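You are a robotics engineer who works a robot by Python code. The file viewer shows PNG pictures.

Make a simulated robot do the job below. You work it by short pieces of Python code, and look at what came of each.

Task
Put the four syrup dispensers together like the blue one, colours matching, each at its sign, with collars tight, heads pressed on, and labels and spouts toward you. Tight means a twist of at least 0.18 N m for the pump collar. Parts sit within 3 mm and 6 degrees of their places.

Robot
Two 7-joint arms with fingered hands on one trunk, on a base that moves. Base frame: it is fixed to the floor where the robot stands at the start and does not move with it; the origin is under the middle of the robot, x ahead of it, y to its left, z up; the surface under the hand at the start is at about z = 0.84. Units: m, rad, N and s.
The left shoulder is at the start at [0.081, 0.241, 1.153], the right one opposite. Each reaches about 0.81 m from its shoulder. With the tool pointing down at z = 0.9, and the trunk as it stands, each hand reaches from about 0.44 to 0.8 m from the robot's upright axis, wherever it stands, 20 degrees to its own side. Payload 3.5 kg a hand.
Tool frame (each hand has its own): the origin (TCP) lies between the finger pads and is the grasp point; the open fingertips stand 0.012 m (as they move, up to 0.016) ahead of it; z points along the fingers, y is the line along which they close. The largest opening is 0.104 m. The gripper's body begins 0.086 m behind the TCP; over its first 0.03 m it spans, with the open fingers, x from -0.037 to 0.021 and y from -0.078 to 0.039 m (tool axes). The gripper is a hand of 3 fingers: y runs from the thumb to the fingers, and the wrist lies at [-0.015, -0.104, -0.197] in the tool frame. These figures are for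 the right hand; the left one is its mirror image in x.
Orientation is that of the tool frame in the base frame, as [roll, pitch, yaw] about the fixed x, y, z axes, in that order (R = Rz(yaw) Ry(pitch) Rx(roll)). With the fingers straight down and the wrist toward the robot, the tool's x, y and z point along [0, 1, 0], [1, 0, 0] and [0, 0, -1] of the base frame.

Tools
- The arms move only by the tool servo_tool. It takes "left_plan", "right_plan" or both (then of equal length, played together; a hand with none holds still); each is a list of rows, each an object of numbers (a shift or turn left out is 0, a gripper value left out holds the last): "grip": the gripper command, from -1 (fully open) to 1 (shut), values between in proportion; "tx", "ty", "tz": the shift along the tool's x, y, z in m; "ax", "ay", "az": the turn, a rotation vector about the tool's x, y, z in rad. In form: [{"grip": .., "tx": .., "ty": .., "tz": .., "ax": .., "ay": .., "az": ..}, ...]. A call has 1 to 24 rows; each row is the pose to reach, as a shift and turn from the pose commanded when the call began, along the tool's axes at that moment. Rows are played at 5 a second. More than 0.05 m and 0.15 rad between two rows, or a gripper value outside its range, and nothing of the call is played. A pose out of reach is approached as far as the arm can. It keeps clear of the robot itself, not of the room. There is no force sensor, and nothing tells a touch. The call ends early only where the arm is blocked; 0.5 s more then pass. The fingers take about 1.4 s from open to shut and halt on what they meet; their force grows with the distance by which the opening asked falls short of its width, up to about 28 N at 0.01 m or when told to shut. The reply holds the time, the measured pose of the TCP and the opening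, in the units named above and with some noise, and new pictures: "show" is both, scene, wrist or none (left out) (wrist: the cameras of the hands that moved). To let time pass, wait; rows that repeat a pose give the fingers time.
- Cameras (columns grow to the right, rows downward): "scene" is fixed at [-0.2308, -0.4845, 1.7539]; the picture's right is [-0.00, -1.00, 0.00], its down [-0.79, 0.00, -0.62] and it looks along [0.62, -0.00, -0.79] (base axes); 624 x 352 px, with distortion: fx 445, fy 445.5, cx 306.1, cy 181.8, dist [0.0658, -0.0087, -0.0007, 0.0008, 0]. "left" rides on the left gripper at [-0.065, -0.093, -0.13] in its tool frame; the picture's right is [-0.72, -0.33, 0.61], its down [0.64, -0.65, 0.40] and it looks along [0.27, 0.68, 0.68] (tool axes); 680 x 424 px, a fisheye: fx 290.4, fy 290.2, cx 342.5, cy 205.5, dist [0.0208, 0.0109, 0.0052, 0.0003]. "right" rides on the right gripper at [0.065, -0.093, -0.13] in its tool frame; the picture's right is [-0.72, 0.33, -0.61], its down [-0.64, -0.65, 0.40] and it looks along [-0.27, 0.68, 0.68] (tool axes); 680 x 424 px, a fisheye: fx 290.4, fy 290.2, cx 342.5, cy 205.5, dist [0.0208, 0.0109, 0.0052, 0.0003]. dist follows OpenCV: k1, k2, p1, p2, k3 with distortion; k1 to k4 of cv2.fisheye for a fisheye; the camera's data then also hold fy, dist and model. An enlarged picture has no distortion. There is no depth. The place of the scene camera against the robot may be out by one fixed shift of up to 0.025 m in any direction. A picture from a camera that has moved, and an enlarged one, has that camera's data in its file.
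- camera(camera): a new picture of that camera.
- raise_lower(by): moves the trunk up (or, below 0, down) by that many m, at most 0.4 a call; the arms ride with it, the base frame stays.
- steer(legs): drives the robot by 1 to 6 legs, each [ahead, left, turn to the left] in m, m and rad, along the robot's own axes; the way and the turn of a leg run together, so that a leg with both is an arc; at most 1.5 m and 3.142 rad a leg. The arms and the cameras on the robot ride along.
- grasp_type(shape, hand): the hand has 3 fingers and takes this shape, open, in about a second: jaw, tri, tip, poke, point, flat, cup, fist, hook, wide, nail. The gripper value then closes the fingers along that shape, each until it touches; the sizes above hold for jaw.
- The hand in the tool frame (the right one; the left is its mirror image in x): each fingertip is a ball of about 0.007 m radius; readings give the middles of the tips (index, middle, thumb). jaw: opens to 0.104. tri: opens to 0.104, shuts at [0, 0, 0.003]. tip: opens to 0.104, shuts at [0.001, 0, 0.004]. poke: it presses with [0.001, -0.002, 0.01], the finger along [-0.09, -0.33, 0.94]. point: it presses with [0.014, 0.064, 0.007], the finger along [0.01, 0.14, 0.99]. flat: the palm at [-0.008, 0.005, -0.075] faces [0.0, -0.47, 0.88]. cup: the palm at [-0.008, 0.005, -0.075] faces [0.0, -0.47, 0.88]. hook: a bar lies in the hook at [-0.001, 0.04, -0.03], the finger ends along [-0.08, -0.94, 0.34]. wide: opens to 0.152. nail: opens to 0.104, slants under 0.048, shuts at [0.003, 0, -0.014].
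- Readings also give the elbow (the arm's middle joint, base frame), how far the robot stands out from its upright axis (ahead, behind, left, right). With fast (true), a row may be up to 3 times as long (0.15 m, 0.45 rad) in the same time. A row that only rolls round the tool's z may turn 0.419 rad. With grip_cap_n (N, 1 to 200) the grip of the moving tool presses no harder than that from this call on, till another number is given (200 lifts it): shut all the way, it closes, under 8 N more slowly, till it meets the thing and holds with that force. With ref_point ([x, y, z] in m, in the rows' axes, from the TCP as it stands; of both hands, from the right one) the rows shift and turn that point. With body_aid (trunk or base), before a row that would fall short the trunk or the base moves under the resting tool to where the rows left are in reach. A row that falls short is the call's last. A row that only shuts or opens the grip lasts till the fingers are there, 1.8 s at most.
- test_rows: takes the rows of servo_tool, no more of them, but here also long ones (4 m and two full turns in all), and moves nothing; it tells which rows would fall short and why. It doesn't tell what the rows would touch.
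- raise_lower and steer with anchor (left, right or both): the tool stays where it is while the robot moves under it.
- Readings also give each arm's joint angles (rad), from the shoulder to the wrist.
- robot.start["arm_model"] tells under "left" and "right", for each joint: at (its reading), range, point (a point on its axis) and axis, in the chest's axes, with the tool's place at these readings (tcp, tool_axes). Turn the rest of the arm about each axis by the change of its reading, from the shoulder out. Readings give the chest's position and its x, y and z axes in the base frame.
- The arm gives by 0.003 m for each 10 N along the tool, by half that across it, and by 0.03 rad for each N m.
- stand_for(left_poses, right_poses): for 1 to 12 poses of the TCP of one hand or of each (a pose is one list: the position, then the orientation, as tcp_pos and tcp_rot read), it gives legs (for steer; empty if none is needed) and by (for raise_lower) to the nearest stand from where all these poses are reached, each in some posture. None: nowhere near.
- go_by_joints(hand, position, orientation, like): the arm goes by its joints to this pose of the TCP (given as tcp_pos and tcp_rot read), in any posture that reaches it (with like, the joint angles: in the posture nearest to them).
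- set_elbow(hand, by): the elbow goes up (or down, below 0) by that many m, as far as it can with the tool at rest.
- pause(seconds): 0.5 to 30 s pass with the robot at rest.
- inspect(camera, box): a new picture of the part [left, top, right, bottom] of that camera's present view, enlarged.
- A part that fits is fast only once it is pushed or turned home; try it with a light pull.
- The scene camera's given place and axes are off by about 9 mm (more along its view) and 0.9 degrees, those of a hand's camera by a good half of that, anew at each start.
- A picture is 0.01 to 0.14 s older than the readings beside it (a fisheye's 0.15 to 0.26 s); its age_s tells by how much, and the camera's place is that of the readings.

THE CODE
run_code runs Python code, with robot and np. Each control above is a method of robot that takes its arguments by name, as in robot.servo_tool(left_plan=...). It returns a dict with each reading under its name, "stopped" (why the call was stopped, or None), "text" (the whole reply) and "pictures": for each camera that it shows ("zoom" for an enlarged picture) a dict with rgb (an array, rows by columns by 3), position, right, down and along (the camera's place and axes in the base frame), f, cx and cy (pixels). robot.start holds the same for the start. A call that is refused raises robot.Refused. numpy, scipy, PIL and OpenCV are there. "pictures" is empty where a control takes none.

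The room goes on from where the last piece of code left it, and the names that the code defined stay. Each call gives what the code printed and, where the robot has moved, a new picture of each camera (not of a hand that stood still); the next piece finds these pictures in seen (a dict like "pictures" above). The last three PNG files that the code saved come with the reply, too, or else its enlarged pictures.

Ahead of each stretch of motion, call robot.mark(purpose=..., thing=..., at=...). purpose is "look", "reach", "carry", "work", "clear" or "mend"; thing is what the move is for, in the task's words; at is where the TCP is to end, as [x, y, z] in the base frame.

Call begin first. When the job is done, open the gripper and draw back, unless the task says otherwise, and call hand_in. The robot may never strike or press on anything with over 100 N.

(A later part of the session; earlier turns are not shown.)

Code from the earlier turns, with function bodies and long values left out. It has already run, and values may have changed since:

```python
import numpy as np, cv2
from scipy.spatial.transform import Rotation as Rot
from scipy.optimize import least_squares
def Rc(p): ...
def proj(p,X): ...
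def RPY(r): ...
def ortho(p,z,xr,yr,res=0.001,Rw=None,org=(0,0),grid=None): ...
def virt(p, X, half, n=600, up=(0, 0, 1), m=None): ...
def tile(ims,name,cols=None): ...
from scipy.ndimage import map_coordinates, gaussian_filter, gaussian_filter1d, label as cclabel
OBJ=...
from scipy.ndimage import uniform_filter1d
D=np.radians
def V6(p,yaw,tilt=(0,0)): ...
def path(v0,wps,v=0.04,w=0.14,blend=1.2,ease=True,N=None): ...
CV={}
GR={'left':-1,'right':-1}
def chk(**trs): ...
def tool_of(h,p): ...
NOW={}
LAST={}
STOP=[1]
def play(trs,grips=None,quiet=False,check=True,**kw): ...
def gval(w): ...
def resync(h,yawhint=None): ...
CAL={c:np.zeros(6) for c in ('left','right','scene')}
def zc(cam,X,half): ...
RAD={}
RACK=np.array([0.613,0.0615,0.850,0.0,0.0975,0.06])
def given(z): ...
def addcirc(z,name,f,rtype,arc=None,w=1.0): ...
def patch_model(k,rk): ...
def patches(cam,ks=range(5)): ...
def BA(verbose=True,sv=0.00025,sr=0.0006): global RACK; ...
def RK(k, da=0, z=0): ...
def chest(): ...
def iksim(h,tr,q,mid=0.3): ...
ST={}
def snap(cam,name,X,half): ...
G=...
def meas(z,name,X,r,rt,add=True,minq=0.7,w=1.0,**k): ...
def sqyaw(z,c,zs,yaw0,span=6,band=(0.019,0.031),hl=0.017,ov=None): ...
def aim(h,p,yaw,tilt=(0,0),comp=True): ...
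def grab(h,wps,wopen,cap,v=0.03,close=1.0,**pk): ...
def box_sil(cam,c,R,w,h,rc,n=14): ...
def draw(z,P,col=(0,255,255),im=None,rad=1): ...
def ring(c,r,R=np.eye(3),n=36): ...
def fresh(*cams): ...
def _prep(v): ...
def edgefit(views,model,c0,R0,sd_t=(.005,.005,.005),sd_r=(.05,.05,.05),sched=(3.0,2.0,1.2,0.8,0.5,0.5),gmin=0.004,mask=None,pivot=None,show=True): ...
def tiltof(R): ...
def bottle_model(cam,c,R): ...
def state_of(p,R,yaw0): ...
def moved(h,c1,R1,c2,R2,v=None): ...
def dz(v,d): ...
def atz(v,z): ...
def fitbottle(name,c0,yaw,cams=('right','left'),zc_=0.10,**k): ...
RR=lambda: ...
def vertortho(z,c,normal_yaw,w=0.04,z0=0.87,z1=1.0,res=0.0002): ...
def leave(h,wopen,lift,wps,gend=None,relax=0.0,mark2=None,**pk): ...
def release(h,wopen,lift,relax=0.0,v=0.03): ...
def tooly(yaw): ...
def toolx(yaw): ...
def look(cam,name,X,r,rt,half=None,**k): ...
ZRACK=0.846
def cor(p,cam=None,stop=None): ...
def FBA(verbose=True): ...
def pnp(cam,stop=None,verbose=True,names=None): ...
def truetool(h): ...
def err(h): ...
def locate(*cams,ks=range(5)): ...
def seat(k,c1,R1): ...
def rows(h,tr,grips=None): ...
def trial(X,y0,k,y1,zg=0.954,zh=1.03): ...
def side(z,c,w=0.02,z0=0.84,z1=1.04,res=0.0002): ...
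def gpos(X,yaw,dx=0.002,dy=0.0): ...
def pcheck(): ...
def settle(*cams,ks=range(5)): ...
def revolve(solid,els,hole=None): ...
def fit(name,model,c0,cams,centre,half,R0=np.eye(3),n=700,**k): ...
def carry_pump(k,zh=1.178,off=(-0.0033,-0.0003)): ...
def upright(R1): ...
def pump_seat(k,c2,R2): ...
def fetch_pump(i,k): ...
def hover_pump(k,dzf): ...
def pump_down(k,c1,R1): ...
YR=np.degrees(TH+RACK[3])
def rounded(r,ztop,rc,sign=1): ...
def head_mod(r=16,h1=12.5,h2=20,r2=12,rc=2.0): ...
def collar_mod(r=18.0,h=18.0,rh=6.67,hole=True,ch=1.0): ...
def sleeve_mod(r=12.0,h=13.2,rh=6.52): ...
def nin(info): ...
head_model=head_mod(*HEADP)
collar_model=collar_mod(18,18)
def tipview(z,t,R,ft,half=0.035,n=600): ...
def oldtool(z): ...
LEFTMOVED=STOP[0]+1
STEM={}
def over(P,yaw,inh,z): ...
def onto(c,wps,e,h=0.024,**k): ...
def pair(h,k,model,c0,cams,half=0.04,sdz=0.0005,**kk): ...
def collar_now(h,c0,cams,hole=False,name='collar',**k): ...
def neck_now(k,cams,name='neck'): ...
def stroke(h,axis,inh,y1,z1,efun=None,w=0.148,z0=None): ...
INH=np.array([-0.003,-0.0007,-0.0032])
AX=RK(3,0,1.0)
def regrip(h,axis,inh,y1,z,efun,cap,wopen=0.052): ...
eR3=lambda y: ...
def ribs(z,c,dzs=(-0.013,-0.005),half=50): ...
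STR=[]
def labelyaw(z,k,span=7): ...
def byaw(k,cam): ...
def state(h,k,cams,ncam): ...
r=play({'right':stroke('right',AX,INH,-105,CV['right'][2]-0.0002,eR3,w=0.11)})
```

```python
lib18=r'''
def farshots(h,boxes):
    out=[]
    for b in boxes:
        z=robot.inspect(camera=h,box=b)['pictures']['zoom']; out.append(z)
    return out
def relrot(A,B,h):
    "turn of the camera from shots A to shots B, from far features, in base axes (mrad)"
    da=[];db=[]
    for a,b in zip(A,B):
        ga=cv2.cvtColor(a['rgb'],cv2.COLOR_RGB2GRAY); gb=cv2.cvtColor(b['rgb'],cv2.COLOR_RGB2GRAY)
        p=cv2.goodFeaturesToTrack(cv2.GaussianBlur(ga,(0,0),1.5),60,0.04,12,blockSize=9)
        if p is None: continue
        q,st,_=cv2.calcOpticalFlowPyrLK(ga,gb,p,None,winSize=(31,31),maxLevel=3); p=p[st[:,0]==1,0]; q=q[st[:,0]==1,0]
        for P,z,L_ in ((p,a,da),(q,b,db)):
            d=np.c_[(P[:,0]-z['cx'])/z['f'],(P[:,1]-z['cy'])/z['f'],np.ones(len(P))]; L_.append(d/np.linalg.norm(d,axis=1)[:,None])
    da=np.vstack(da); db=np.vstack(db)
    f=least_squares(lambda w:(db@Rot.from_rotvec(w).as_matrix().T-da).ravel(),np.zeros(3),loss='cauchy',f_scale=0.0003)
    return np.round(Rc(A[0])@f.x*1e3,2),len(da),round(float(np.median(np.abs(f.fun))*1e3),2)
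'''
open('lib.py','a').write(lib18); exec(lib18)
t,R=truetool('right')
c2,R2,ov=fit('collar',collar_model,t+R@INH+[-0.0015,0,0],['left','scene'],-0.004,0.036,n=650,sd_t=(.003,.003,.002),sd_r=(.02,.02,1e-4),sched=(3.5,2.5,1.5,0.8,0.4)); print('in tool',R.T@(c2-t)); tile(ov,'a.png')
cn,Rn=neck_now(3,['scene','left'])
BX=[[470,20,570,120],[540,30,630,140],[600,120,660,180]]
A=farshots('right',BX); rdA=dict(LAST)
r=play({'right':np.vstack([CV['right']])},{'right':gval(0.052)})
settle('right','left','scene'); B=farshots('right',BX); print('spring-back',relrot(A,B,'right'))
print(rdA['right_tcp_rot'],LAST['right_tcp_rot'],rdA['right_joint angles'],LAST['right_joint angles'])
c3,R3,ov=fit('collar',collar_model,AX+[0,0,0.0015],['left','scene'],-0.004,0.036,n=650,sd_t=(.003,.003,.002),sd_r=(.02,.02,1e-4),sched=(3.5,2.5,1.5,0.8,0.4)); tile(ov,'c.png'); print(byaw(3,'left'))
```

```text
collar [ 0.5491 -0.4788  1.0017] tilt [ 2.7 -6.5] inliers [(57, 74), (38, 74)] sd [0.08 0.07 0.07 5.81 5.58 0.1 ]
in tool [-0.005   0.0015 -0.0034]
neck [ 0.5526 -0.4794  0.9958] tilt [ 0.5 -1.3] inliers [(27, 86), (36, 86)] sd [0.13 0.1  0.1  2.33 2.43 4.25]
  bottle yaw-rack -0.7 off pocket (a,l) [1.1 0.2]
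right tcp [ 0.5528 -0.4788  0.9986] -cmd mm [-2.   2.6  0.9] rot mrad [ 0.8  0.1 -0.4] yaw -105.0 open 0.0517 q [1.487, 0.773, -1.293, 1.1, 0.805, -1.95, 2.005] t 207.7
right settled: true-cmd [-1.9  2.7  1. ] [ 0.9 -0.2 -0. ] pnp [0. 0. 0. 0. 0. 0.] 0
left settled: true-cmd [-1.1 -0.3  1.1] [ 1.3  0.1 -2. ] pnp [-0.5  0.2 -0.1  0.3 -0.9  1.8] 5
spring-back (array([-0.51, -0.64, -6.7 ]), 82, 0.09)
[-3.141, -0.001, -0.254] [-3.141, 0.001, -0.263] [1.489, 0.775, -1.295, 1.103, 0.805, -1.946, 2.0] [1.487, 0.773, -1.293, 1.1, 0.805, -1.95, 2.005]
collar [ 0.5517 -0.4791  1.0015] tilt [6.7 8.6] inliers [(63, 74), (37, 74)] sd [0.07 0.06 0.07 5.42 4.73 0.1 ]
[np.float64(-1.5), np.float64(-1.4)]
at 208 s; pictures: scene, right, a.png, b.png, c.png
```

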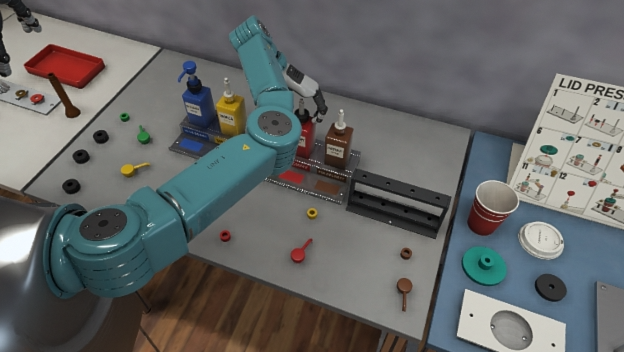

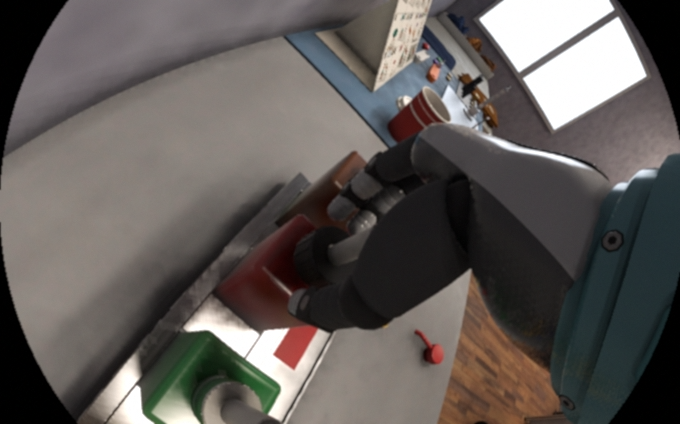

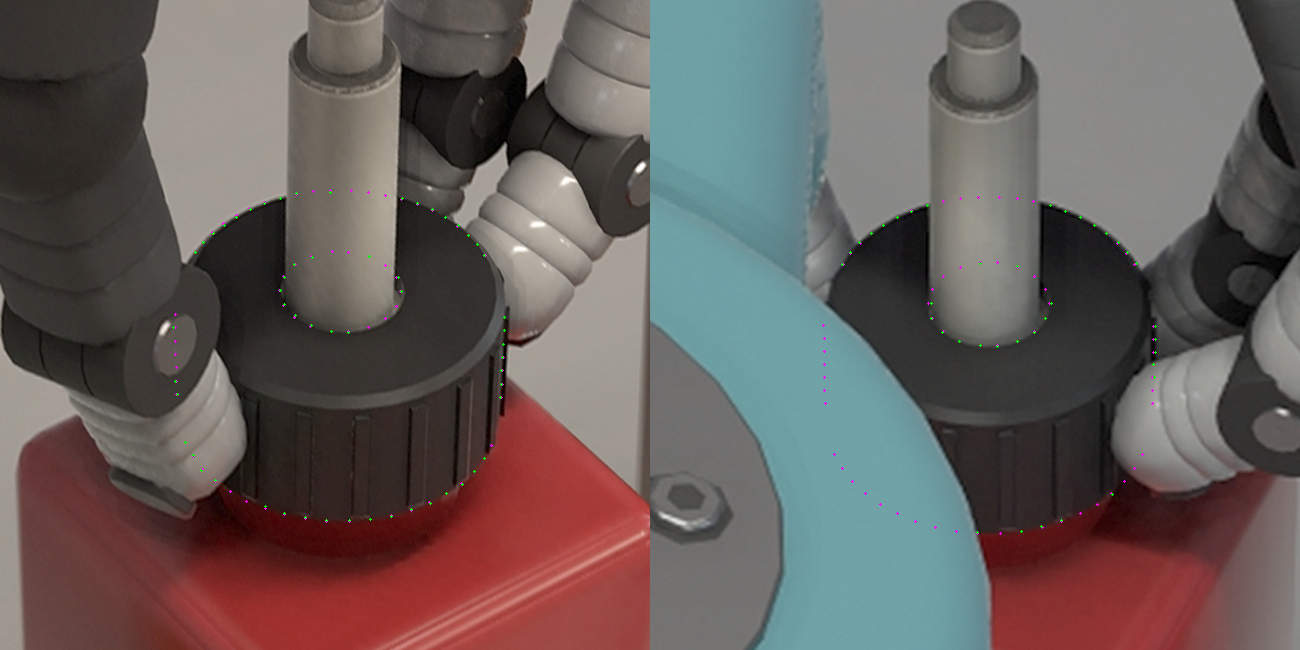

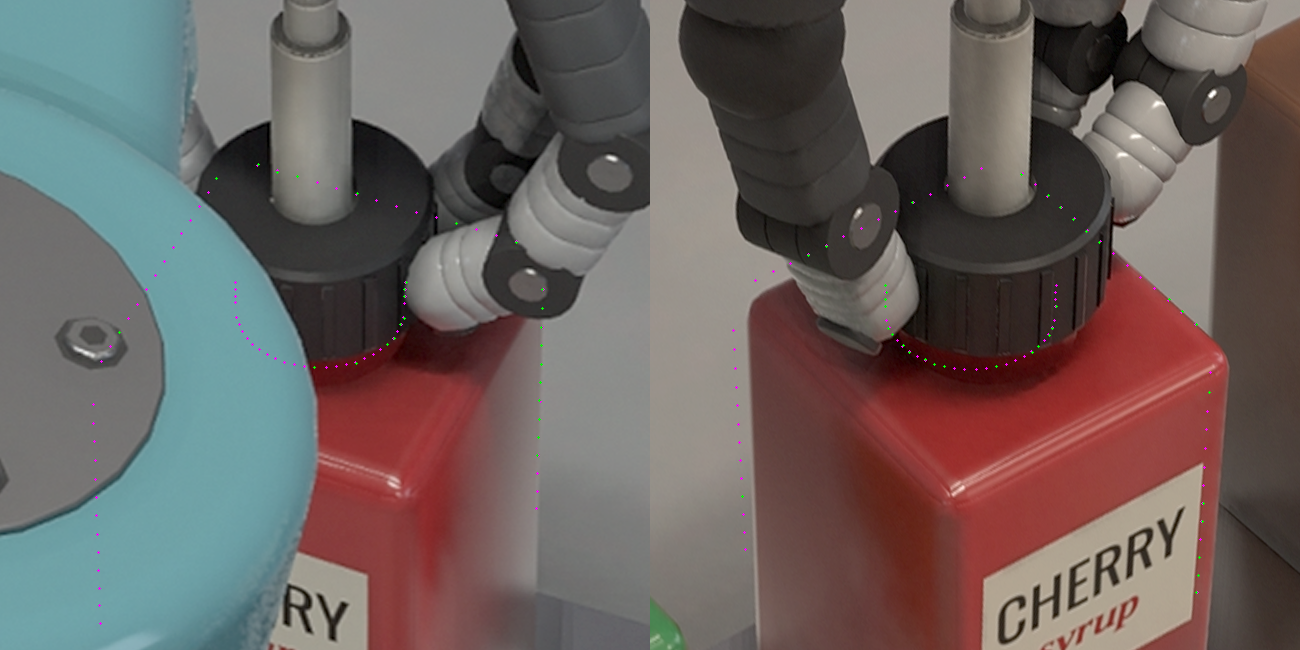

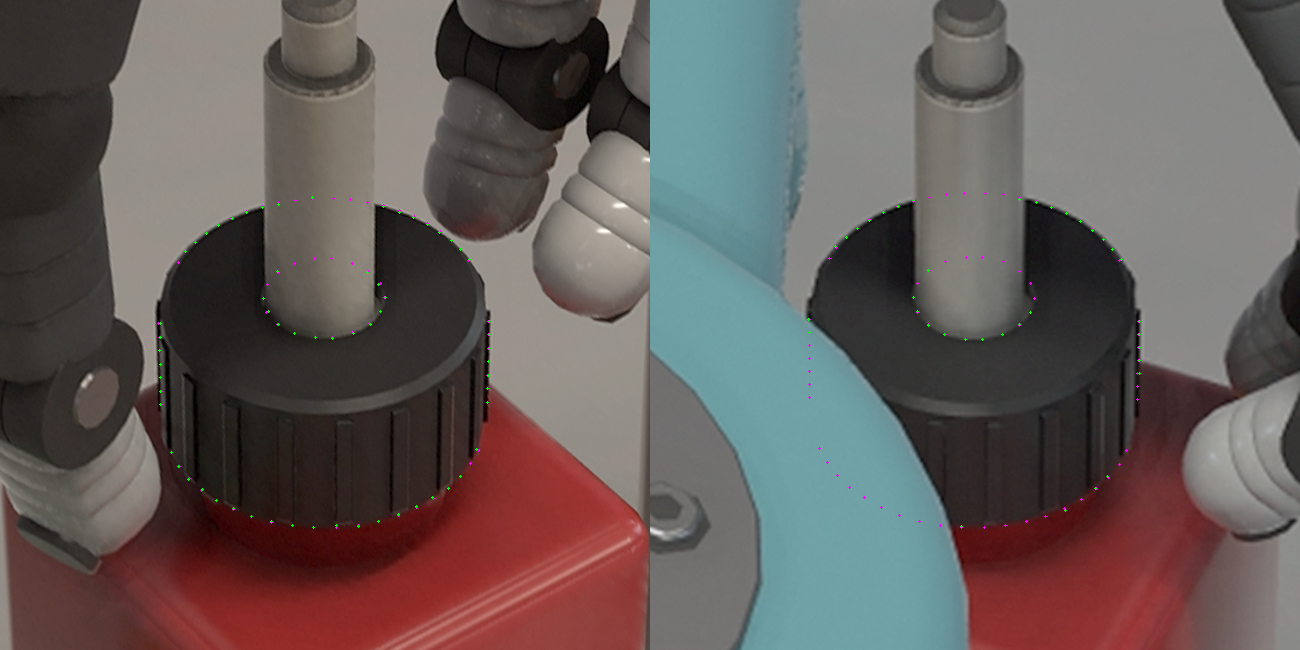

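```python
def ribphase(z,c,half=55,skip=None):
    d=z['position']-c; a0=np.degrees(np.arctan2(d[1],d[0])); A=a0+np.arange(-half,half,0.25); Zs=np.linspace(-0.014,-0.005,20)
    P=np.array([[c[0]+0.0182*np.cos(D(a)),c[1]+0.0182*np.sin(D(a)),c[2]+zz] for zz in Zs for a in A]); uv=proj(z,P)
    g=z['rgb'].astype(float).mean(2); im=map_coordinates(g,[uv[:,1],uv[:,0]],order=1).reshape(len(Zs),len(A)); pr=im.mean(0)
    e=np.abs(gaussian_filter1d(np.log(pr+5),1.5,order=1)); dark=uniform_filter1d((pr>np.median(pr)*1.6).astype(float),25)==0; e=np.minimum(e,np.percentile(e,93))*dark
    return round(float(np.degrees(np.angle((e*np.exp(1j*D(A)*18)).sum()))/18%20),2)
print('rib phase now',ribphase(cor(ST['collar','left',STOP[0]]),c3))
eR3=lambda y: 1e-3*np.array([np.interp(y,[-110,-65,50],[-0.8,-0.2,0]),np.interp(y,[-110,-65,50],[2.0,0.2,0.6])])
c=CV['right'].copy(); e=over(c3,-65,INH,0.998); e[:2]-=eR3(-65); tr=path(c,[e],w=0.148,ease=(0.6,0.5)); tr=np.vstack([tr,e,e])
r=play({'right':tr},{'right':[gval(0.052)]*(len(tr)-1)+[1]},grip_cap_n=20); print(r['right_fingertips'])
r=play({'right':stroke('right',c3,INH,-90,0.998,eR3,w=0.08)})
settle('right','left','scene'); print(LAST['right_fingertips'])
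c4,R4,ov=fit('collar',collar_model,c3,['left','scene'],-0.004,0.036,n=650,sd_t=(.003,.003,.0005),sd_r=(.02,.02,1e-4),sched=(4.5,3,1.5,0.8,0.4)); tile(ov,'a.png'); print(byaw(3,'left'))
```

```text
rib phase now 7.58
right tcp [ 0.5534 -0.4769  0.9976] -cmd mm [-1.5  1.8 -0.4] rot mrad [-4.6  2.7 -1.9] yaw -65.0 open 0.0293 q [1.447, 1.035, -1.326, 1.51, 0.801, -1.614, 1.567] t 211.3
[[0.0058, 0.0216, 0.0038], [-0.0118, 0.0215, 0.0039], [0.0008, -0.0222, 0.0029]]
right tcp [ 0.5552 -0.4796  0.9984] -cmd mm [0.  1.4 0.4] rot mrad [ 1.5 -0.8 12.9] yaw -90.0 open 0.0256 q [1.457, 0.876, -1.29, 1.288, 0.784, -1.841, 1.841] t 213.2
right settled: true-cmd [-0.1  1.4  0.5] [ 1.2 -0.5 15.2] pnp [0. 0. 0. 0. 0. 0.] 0
left settled: true-cmd [-0.8 -0.2  1.1] [ 1.3  0.4 -2. ] pnp [-0.5  0.2 -0.1  0.3 -0.9  1.9] 5
[[0.0067, 0.018, 0.0026], [-0.0114, 0.0215, 0.004], [-0.0047, -0.0221, 0.0028]]
collar [ 0.5509 -0.4801  1.0015] tilt [9.9 5. ] inliers [(51, 74), (24, 74)] sd [0.09 0.08 0.09 6.65 6.81 0.1 ]
[np.float64(-2.4), np.float64(-2.4)]
at 214 s; pictures: scene, right, a.png
```

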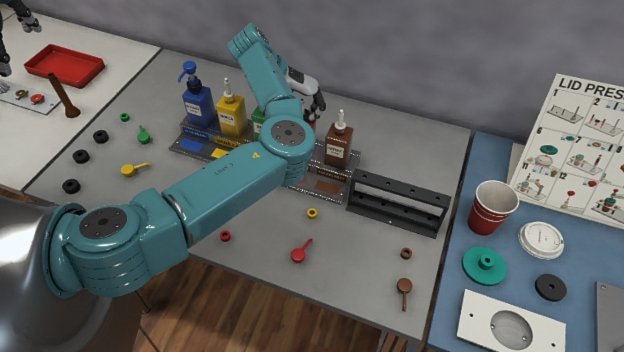

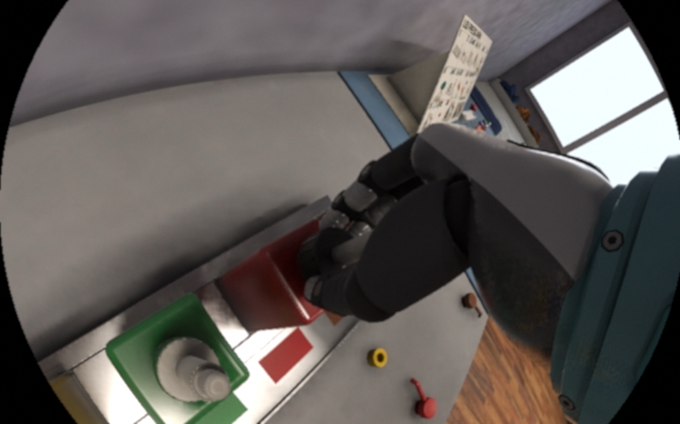

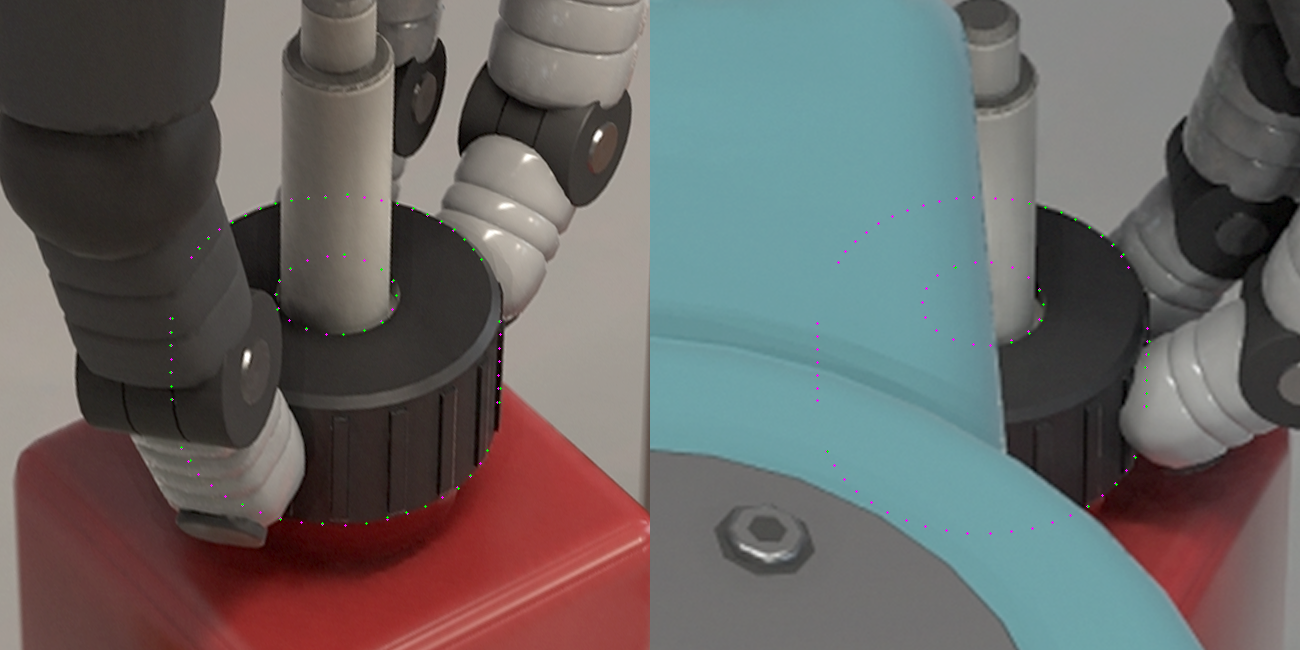

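```python
BX=[[520,40,620,140],[560,10,640,100],[600,130,665,190]]
A=farshots('right',BX)
robot.mark(purpose='clear',thing='pump collar on the red bottle',at=[0.555,-0.48,1.065])
r=play({'right':np.vstack([CV['right']])},{'right':gval(0.056)})
settle('right','left','scene'); B=farshots('right',BX); print('spring-back',relrot(A,B,'right'))
c5,R5,ov=fit('collar',collar_model,c3,['left'],-0.004,0.036,n=650,sd_t=(.003,.003,.0002),sd_r=(.003,.003,1e-4),sched=(2.5,1.5,0.8,0.4)); tile(ov,'a.png'); print(byaw(3,'left'),'rib',ribphase(cor(ST['collar','left',STOP[0]]),c5))
```

```text
right tcp [ 0.5545 -0.4802  0.9986] -cmd mm [-0.7  0.8  0.6] rot mrad [0.4 0.1 2.7] yaw -90.0 open 0.0552 q [1.457, 0.873, -1.29, 1.283, 0.784, -1.847, 1.847] t 215.2
right settled: true-cmd [-0.5  0.3  1. ] [-1.   0.3  3. ] pnp [ 0.2 -0.4 -0.   1.   1.   0.3] 1
left settled: true-cmd [-1.1 -0.3  1.1] [ 1.3  0.2 -2. ] pnp [-0.5  0.2 -0.1  0.3 -0.8  1.9] 5
spring-back (array([ 1.14,  1.38, -0.31]), 54, 0.93)
collar [ 0.5515 -0.4791  1.0015] tilt [1.2 0.2] inliers [(59, 74)] sd [0.12 0.2  0.19 2.87 2.82 0.1 ]
[np.float64(-1.9), np.float64(-1.8)] rib 0.98
at 216 s; pictures: scene, right, a.png
```

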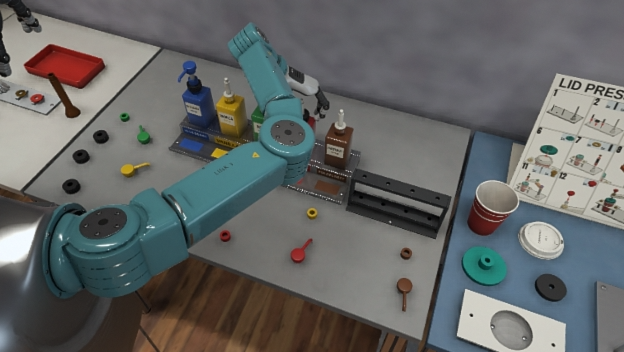

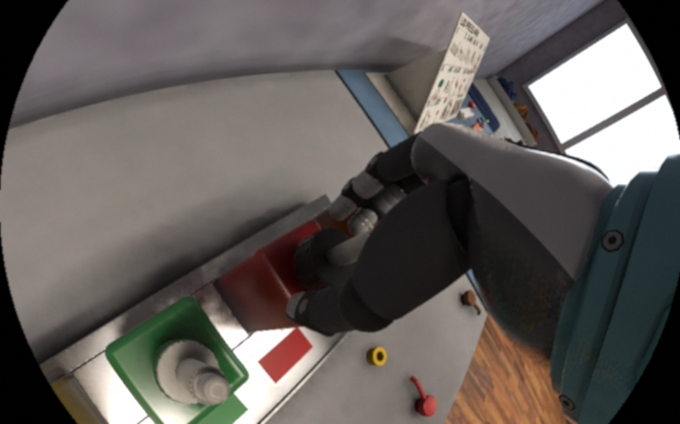

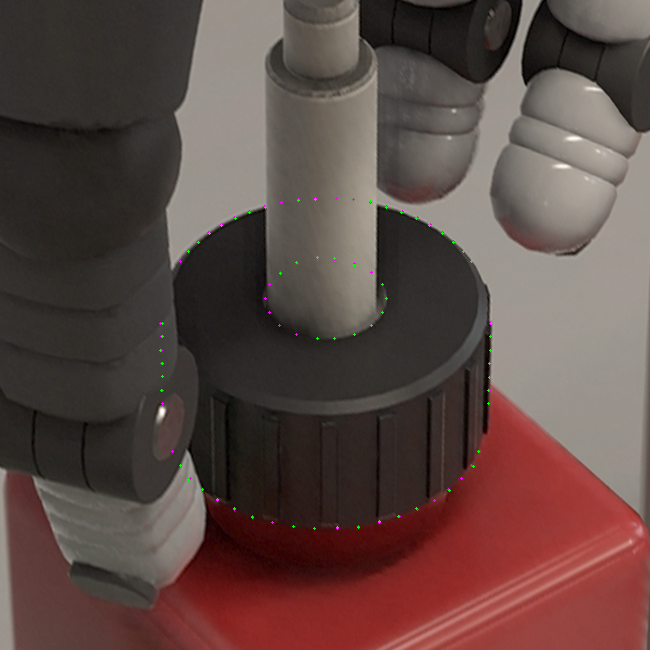

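```python
SL=OBJ['sl_red']; c=CV['right']; print(SL)
def coarse(v0,wps,n=24):
    P=[v0]+wps; out=[]
    for a,b in zip(P[:-1],P[1:]):
        m=max(1,int(np.ceil(max(abs(b[3]-a[3])/0.7,np.linalg.norm(b[:3]-a[:3])/0.15))))
        out+=[a+(b-a)*(i+1)/m for i in range(m)]
    return np.array(out)
for y0,y1 in ((-90,-90),(-60,-60),(0,0),(30,30),(50,40),(70,40),(90,40)):
    a=coarse(c,[atz(c,1.07),V6([0.42,-0.38,1.03],(y0-90)/2),V6([SL[0],SL[1],0.90],y0),V6([SL[0],SL[1],0.853],y0),V6([SL[0]+0.03,SL[1]-0.02,0.93],y0),V6([0.47,-0.43,1.07],y1),V6([AX[0],AX[1],1.07],y1),V6([AX[0],AX[1],1.015],y1)]); print(y0,len(a),chk(right=a)[1][:170])
# red head pose from stored views
def spout_pts(c,yaw):
    u=np.array([np.cos(D(yaw)),np.sin(D(yaw)),0]); return c+np.outer(np.linspace(0.018,0.045,8),u)+[0,0,-0.006]
HD={}
out=[]
for n,X0,keys in (('red',[0.25,-0.478,0.861],[('right',2),('right',8),('scene',18)]),('brown',[0.183,-0.70,0.861],[('right',2),('right',3),('scene',18)]),('yellow',G['hd_yellow'],[('right',18)]),('green',G['hd_green'],[('right',18)])):
    zz=[cor(ST['hd_'+n,c_,s_]) for c_,s_ in keys]; X0=np.array([X0[0],X0[1],0.861]); vs=[virt(z,X0-[0,0,0.008],0.03,450) for z in zz]
    c_,R_,ov,info=edgefit(vs,head_model,X0,np.eye(3),sd_t=(.004,.004,.001 if len(zz)>1 else 0.0002),sd_r=(.02,.02,1e-4),sched=(5,3,2,1,0.5)); print(n,c_,np.round(tiltof(R_)*1e3),info); HD[n]=[c_,None,zz]
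    out+= [ortho(z,c_[2]-0.006,(c_[0]-0.065,c_[0]+0.065),(c_[1]-0.065,c_[1]+0.065),res=0.0003) for z in zz]
tile(out,'a.png',4)
```

```text
[ 0.3031 -0.3027  0.853 ]
-90 11 right hand would fall short: row 5, 6 (row 5: joint 6, 7 at its end (1 is at the shoulder); short by 0.025 m and 0.0 rad; another posture of the arm reaches the last pose
-60 11 right hand would fall short: row 5, 7 (row 5: joint 4 at its end (1 is at the shoulder); short by 0.049 m and 0.07 rad; another posture of the arm reaches the last pose
0 11 right hand would fall short: row 4, 5, 6, 7, 8 (row 4: joint 4 at its end (1 is at the shoulder); short by 0.028 m and 0.105 rad; another posture of the arm reaches the l
30 11 right hand would fall short: row 5 (row 5: joint 4 at its end (1 is at the shoulder); short by 0.061 m and 0.332 rad; another posture of the arm reaches the last pose
50 11 every row is in reach
70 11 every row is in reach
90 13 every row is in reach
red [ 0.2496 -0.4727  0.8612] [ 0. -0.] inliers [(21, 58), (60, 64), (55, 62)] sd [0.06 0.06 0.05 7.7  6.46 0.1 ]
brown [ 0.1793 -0.7012  0.8613] [-1. -3.] inliers [(54, 62), (57, 66), (51, 62)] sd [0.06 0.06 0.06 6.97 6.09 0.1 ]
yellow [ 0.4919 -0.0351  0.861 ] [-16.   5.] inliers [(43, 50)] sd [ 0.11  0.09  0.19 11.95 13.09  0.1 ]
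green [ 0.6063 -0.0488  0.8609] [-8. -4.] inliers [(46, 52)] sd [ 0.16  0.09  0.19 14.06 18.54  0.1 ]
at 216 s; pictures: scene, a.png
```

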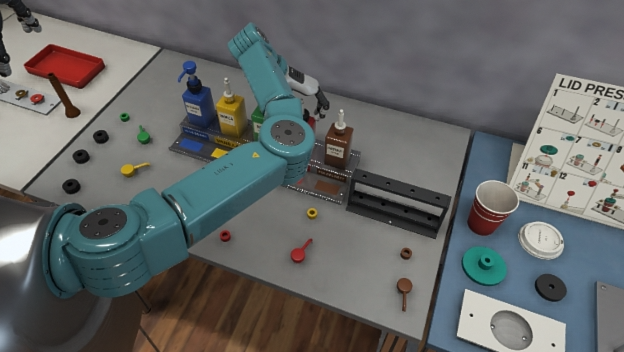

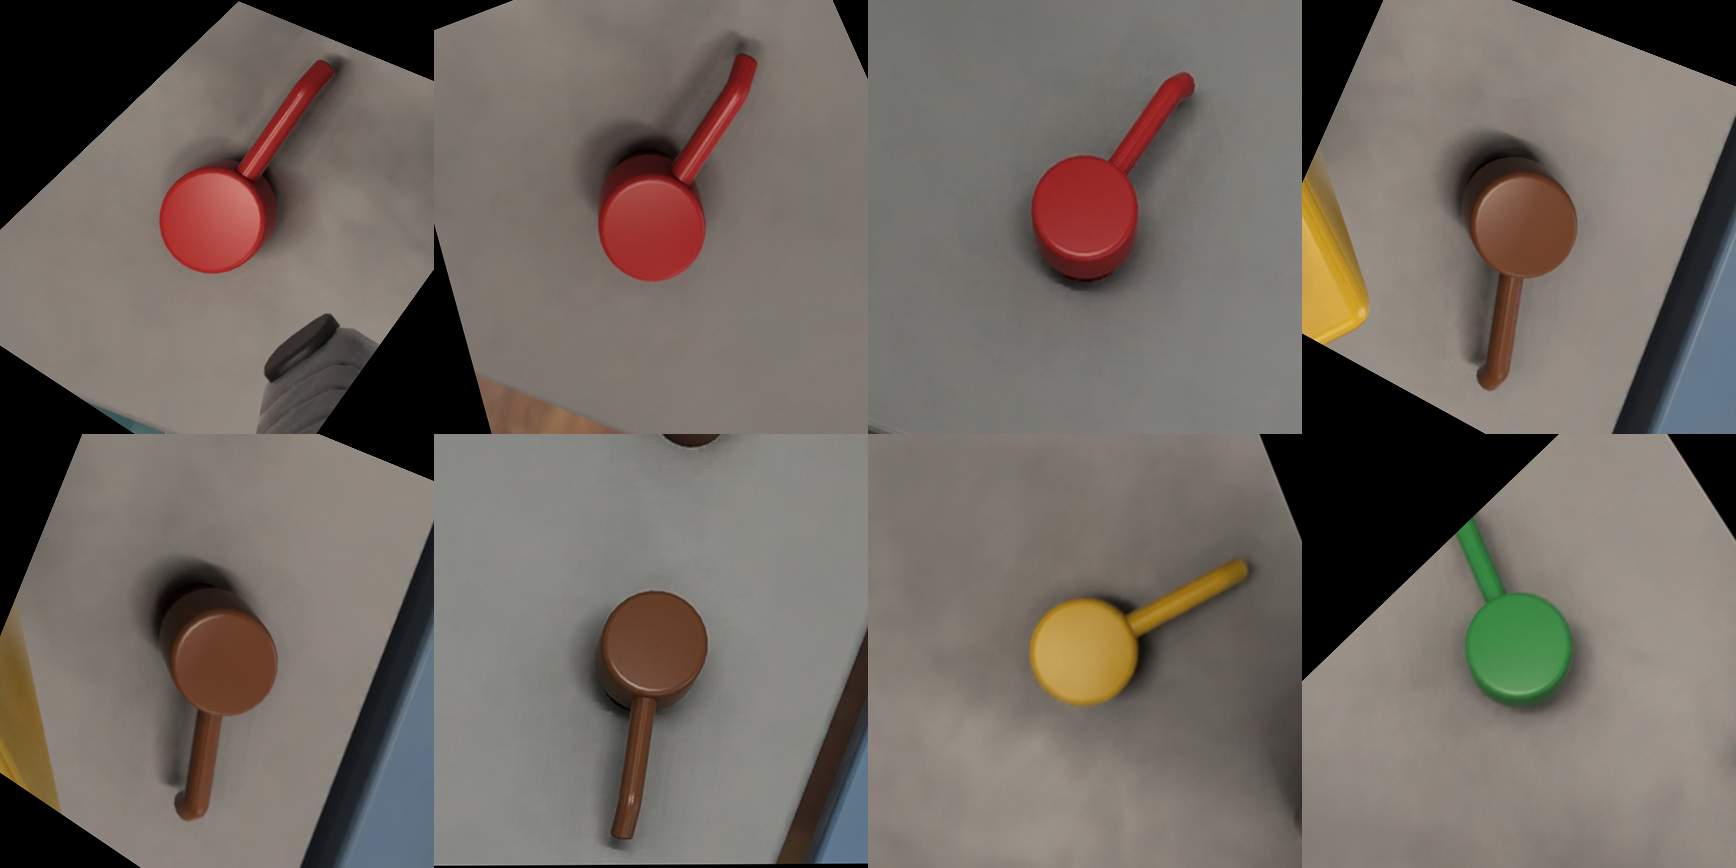

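```python
import inspect as _i
S_=open('lib.py').read()
print(S_[37000:44500])
```

```text
at 216 s; pictures: none, as the robot has not moved
```

```python
import dis, types
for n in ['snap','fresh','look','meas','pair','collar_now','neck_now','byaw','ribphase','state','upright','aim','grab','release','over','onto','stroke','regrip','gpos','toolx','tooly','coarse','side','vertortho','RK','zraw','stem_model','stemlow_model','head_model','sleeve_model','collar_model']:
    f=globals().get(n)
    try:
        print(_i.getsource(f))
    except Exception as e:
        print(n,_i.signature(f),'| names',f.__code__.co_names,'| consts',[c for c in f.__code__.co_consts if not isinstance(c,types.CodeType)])
print(CV,GR,INH,YR,AX)
print({k:np.round(v,4) for k,v in OBJ.items()})
print(HD); print(STEM)
```

```text
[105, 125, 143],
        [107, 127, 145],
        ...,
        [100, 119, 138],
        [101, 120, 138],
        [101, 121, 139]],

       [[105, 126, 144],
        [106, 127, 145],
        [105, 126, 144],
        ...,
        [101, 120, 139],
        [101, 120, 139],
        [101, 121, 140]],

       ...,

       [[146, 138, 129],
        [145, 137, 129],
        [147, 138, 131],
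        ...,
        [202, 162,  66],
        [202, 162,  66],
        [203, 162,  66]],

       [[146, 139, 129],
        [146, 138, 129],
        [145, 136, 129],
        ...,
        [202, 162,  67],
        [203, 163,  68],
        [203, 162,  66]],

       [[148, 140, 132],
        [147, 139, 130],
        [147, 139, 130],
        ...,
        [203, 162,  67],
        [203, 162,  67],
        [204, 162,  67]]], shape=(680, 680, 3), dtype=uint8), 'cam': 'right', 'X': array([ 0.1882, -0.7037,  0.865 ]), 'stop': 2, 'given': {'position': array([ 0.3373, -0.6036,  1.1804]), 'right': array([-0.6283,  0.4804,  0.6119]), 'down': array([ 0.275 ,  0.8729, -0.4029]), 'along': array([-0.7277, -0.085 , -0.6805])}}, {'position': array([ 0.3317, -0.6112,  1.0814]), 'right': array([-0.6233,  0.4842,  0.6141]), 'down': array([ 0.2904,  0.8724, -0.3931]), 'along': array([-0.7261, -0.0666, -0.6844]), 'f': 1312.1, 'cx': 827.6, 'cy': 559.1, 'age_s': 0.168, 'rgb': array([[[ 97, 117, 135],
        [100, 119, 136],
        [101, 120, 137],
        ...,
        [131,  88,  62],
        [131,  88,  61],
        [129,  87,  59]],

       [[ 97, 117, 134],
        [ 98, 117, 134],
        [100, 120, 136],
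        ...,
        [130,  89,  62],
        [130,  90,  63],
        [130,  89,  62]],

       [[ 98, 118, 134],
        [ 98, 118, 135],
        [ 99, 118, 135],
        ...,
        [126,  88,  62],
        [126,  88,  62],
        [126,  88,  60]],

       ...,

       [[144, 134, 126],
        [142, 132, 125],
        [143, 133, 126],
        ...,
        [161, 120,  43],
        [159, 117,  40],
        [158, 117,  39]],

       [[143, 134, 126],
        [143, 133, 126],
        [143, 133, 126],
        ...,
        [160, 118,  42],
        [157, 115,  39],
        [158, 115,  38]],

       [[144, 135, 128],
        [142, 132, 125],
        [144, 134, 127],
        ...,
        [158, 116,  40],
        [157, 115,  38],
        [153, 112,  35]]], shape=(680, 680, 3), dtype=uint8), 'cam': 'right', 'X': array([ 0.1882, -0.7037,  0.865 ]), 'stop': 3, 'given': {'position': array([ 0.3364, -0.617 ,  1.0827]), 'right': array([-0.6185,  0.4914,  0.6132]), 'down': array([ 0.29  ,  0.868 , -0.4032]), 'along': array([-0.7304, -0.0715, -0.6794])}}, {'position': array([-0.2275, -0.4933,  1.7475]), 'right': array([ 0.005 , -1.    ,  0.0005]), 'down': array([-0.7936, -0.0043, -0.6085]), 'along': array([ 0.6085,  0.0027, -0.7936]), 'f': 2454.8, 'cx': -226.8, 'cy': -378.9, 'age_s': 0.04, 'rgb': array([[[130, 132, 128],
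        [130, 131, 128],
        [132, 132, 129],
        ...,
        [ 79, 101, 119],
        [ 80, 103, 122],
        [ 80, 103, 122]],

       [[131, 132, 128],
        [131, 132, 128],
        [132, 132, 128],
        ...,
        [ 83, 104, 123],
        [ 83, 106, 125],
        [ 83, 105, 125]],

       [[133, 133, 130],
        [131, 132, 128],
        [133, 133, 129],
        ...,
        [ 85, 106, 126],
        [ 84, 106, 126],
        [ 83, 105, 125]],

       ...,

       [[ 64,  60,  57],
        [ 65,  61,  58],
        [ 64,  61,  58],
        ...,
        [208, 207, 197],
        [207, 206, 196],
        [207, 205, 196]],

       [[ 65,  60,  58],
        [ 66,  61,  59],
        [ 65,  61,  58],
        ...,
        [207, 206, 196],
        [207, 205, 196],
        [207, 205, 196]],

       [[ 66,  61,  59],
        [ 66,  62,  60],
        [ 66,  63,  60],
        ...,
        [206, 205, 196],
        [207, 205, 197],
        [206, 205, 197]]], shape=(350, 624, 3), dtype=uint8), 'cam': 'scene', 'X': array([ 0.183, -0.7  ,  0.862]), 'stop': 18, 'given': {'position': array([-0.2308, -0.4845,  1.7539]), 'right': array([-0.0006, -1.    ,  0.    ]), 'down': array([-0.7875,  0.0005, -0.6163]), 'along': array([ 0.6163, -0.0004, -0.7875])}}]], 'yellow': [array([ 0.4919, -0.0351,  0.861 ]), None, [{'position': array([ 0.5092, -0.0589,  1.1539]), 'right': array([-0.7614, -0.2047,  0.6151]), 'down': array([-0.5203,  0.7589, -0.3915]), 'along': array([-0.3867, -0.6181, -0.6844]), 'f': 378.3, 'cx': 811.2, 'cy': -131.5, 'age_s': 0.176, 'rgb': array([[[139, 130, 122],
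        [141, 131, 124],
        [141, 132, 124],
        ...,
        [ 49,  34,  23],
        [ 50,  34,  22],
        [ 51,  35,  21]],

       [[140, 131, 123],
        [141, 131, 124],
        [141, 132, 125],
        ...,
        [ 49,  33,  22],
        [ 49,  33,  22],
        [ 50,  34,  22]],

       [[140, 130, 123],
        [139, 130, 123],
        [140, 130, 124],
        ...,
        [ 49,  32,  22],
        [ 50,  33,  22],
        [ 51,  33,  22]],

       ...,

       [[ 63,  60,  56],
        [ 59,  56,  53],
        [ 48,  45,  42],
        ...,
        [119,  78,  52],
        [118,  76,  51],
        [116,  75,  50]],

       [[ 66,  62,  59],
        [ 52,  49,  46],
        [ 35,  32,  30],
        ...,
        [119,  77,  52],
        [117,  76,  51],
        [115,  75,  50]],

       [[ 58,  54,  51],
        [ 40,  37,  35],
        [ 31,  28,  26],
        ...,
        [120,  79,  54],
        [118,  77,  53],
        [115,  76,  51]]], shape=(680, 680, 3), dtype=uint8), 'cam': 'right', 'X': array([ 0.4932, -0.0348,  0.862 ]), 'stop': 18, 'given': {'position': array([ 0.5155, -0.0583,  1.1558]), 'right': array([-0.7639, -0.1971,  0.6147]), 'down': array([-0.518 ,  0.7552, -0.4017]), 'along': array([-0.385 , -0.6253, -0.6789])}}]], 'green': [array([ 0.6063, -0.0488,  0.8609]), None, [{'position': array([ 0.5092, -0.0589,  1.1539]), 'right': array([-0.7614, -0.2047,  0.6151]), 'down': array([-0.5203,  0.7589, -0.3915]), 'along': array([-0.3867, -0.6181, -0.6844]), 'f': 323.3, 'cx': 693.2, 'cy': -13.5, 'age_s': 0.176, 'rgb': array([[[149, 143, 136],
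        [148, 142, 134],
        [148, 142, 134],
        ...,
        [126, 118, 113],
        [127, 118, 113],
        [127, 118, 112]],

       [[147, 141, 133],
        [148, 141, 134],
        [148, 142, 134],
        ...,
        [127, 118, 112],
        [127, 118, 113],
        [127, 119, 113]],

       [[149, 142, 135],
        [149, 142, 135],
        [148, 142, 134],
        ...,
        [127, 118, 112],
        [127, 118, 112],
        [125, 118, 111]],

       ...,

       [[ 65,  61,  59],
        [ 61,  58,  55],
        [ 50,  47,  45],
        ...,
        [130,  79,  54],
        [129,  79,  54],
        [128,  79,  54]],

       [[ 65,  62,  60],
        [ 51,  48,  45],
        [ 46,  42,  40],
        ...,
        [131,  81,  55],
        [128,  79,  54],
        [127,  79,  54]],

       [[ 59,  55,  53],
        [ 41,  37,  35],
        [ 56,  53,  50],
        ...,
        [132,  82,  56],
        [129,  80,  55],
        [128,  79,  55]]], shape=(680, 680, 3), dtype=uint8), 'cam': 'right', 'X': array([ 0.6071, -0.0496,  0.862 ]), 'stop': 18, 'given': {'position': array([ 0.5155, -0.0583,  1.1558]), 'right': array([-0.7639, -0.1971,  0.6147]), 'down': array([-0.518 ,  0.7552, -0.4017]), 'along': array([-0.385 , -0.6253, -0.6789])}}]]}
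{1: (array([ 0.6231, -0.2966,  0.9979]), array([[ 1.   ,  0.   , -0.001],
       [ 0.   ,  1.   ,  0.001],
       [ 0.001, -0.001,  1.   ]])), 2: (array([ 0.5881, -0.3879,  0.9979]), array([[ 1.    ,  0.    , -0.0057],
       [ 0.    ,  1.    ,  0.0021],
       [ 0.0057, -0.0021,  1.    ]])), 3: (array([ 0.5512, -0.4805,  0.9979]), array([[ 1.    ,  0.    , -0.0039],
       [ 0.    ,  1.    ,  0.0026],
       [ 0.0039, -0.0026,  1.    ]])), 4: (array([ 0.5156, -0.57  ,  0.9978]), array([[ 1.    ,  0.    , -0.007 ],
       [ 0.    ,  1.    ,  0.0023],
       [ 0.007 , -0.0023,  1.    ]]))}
at 216 s; pictures: none, as the robot has not moved
```

```python
print(CV,GR,INH,YR,AX,STOP,LEFTMOVED,ZRACK)
print({k:np.round(v,4).tolist() for k,v in OBJ.items()})
print({k:(v[0],v[1]) for k,v in HD.items()})
print(CAL,RACK,RAD)
print({k:v for k,v in LAST.items() if k!='text'})
print(LAST['text'])
for n in ['stem_model','stemlow_model','head_model','sleeve_model','collar_model']:
    f=globals()[n]; print(n,[(v,(c.cell_contents if not callable(c.cell_contents) else 'fn')) for v,c in zip(f.__code__.co_freevars,f.__closure__ or [])])
```

```text
{'left': array([ 0.4111, -0.0133,  1.2777,  0.    ,  0.    ,  0.    ]), 'right': array([ 0.5552, -0.481 ,  0.998 , -1.5708,  0.    ,  0.    ])} {'left': -1, 'right': -0.0769230769230771} [-0.003  -0.0007 -0.0032] -21.2761101933948 [ 0.5516 -0.4792  1.    ] [104] 67 0.846
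{'neck_brown': [0.4327, -0.1356, 0.9901], 'neck_red': [0.3682, -0.2354, 0.9901], 'neck_green': [0.3873, -0.3603, 0.9901], 'neck_yellow': [0.2235, -0.6009, 0.9901], 'sl_brown': [0.2601, -0.7171, 0.853], 'col4': [0.3079, -0.6419, 0.858], 'sl_yellow': [0.3661, -0.5051, 0.853], 'sl_red': [0.3031, -0.3027, 0.853], 'm1': [0.6238, -0.296, 0.9957], 'm2': [0.5879, -0.3875, 0.9957], 'm3': [0.5524, -0.4801, 0.9957], 'pump1': [0.3989, -0.6231, 0.9911], 'pump2': [0.3789, -0.6743, 0.9911], 'pump3': [0.3589, -0.7256, 0.9911], 'pump4': [0.339, -0.7767, 0.9911], 'm4': [0.5158, -0.5704, 0.9957], 'sl_blue': [0.6585, -0.2052, 1.015]}
{'red': (array([ 0.2496, -0.4727,  0.8612]), None), 'brown': (array([ 0.1793, -0.7012,  0.8613]), None), 'yellow': (array([ 0.4919, -0.0351,  0.861 ]), None), 'green': (array([ 0.6063, -0.0488,  0.8609]), None)}
{'left': array([ 0.0028, -0.0006, -0.0034, -0.0062,  0.0039, -0.004 ]), 'right': array([ 0.0045,  0.0042,  0.0038, -0.01  , -0.0052, -0.0083]), 'scene': array([ 0.0088,  0.0014,  0.0071, -0.0099, -0.0031, -0.0048])} [0.6122 0.0555 0.846  0.0126 0.0981 0.0599] {'neck': np.float64(0.01004158225894225), 'sl_out': np.float64(0.011972195016697502), 'sl_in': np.float64(0.006511126746790815), 'col_in': np.float64(0.00667690358492173), 'flange': np.float64(0.013140875500909945)}
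{'stopped': None, 'clock': 215.7, 'left_tcp_pos': [0.4089, -0.0141, 1.2787], 'left_tcp_rot': [-3.139, 0.0, 1.569], 'left_opening': 0.1039, 'left_shape': 'jaw', 'left_fingertips': [[-0.0059, 0.0574, 0.0036], [0.0106, 0.0588, 0.004], [0.0003, -0.0588, 0.0025]], 'left_joint angles': [2.091, 0.126, -1.119, 1.705, 1.374, -2.011, 1.482], 'left_elbow': [0.3344, 0.2523, 1.3562], 'right_tcp_pos': [0.5551, -0.4806, 0.9987], 'right_tcp_rot': [3.141, -0.001, 0.002], 'right_opening': 0.0553, 'right_shape': 'jaw', 'right_fingertips': [[0.0051, 0.0346, 0.0037], [-0.0108, 0.0353, 0.0038], [-0.0008, -0.0358, 0.0031]], 'right_joint angles': [1.457, 0.873, -1.29, 1.283, 0.784, -1.847, 1.847], 'right_elbow': [0.2696, -0.4557, 1.1817], 'trunk travel left (down, up)': [-0.319, 0.435], 'robot x, y, heading': [-0.001, -0.0028, 0.001], 'stands out': [0.638, 0.24, 0.313, 0.548], 'chest position': [0.0415, 0.0012, 1.2262], 'chest axes': [[0.9937, 0.0, -0.112], [0.0, 1.0, 0.0], [0.112, 0.0, 0.9937]], "right joints allow a turn about the tool's z of": [0.698, -2.618]}
clock: 215.7
left_tcp_pos: [0.4089, -0.0141, 1.2787]
left_tcp_rot: [-3.139, 0.0, 1.569]
left_opening: 0.1039
left_shape: jaw
left_fingertips: [[-0.0059, 0.0574, 0.0036], [0.0106, 0.0588, 0.004], [0.0003, -0.0588, 0.0025]]
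left_joint angles: [2.091, 0.126, -1.119, 1.705, 1.374, -2.011, 1.482]
left_elbow: [0.3344, 0.2523, 1.3562]
right_tcp_pos: [0.5551, -0.4806, 0.9987]
right_tcp_rot: [3.141, -0.001, 0.002]
right_opening: 0.0553
right_shape: jaw
right_fingertips: [[0.0051, 0.0346, 0.0037], [-0.0108, 0.0353, 0.0038], [-0.0008, -0.0358, 0.0031]]
right_joint angles: [1.457, 0.873, -1.29, 1.283, 0.784, -1.847, 1.847]
right_elbow: [0.2696, -0.4557, 1.1817]
trunk travel left (down, up): [-0.319, 0.435]
robot x, y, heading: [-0.001, -0.0028, 0.001]
stands out: [0.638, 0.24, 0.313, 0.548]
chest position: [0.0415, 0.0012, 1.2262]
chest axes: [[0.9937, 0.0, -0.112], [0.0, 1.0, 0.0], [0.112, 0.0, 0.9937]]
stem_model [('els', [('a', 13.0, 0, 95, 170, 8), ('a', 13.0, -2.3, 4, 70, 8), ('c', 6.0, 3, 35, 12), ('c', 4.0, 39.5, 44.5, 4), ('a', 3.4, 46.4, 110, 175, 4)]), ('sol', array([[-0.1417, -0.0355,  0.0035],
       [-0.0355, -0.0023,  0.0093],
       [-0.0023,  0.    ,  0.0131],
       [ 0.    ,  0.038 ,  0.006 ],
       [ 0.038 ,  0.0468,  0.004 ]]))]
stemlow_model [('els', [('a', 13.0, 0, 95, 170, 8), ('a', 13.0, -2.3, 4, 70, 8), ('c', 6.0, 1, 22, 12)]), ('sol', array([[-0.1417, -0.0355,  0.0035],
       [-0.0355, -0.0023,  0.0093],
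       [-0.0023,  0.    ,  0.0131],
       [ 0.    ,  0.038 ,  0.006 ],
       [ 0.038 ,  0.0468,  0.004 ]]))]
head_model [('base', 'fn'), ('r', 15.85), ('rc', 2.0)]
sleeve_model [('els', [('a', 12.0, 0, 5, 175, 16), ('a', 12.0, -13.2, 4, 75, 8), ('c', 12.0, -12.2, -1.5, 6), ('a', 6.52, 0, 8, 172, 9)]), ('sol', array([[-0.0132,  0.    ,  0.012 ]]))]
collar_model [('els', [('a', 17.4, -0.25, 112, 176, 11), ('a', 18, -17.9, 4, 72, 10), ('c', 18.25, -15, -3, 7), ('a', 6.67, 0, 8, 172, 9)]), ('sol', array([[-0.018,  0.   ,  0.018]]))]
at 216 s; pictures: none, as the robot has not moved
```

```python
fresh('scene','left','right')
z=robot.inspect(camera='scene',box=[60,40,560,322])['pictures']['zoom']
tile([cv2.resize(NOW['scene']['rgb'],None,fx=2,fy=2,interpolation=cv2.INTER_CUBIC)],'a.png')
tile([NOW['left']['rgb'],NOW['right']['rgb']],'b.png')
zz=zc('left',[0.6584,-0.2052,1.02],0.06); tile([virt(zz,[0.6584,-0.2052,1.02],0.055,700),virt(zc('scene',[0.6584,-0.2052,1.0],0.08),[0.6584,-0.2052,1.0],0.075,700)],'c.png')
```

```text
at 216 s; pictures: a.png, b.png, c.png
```

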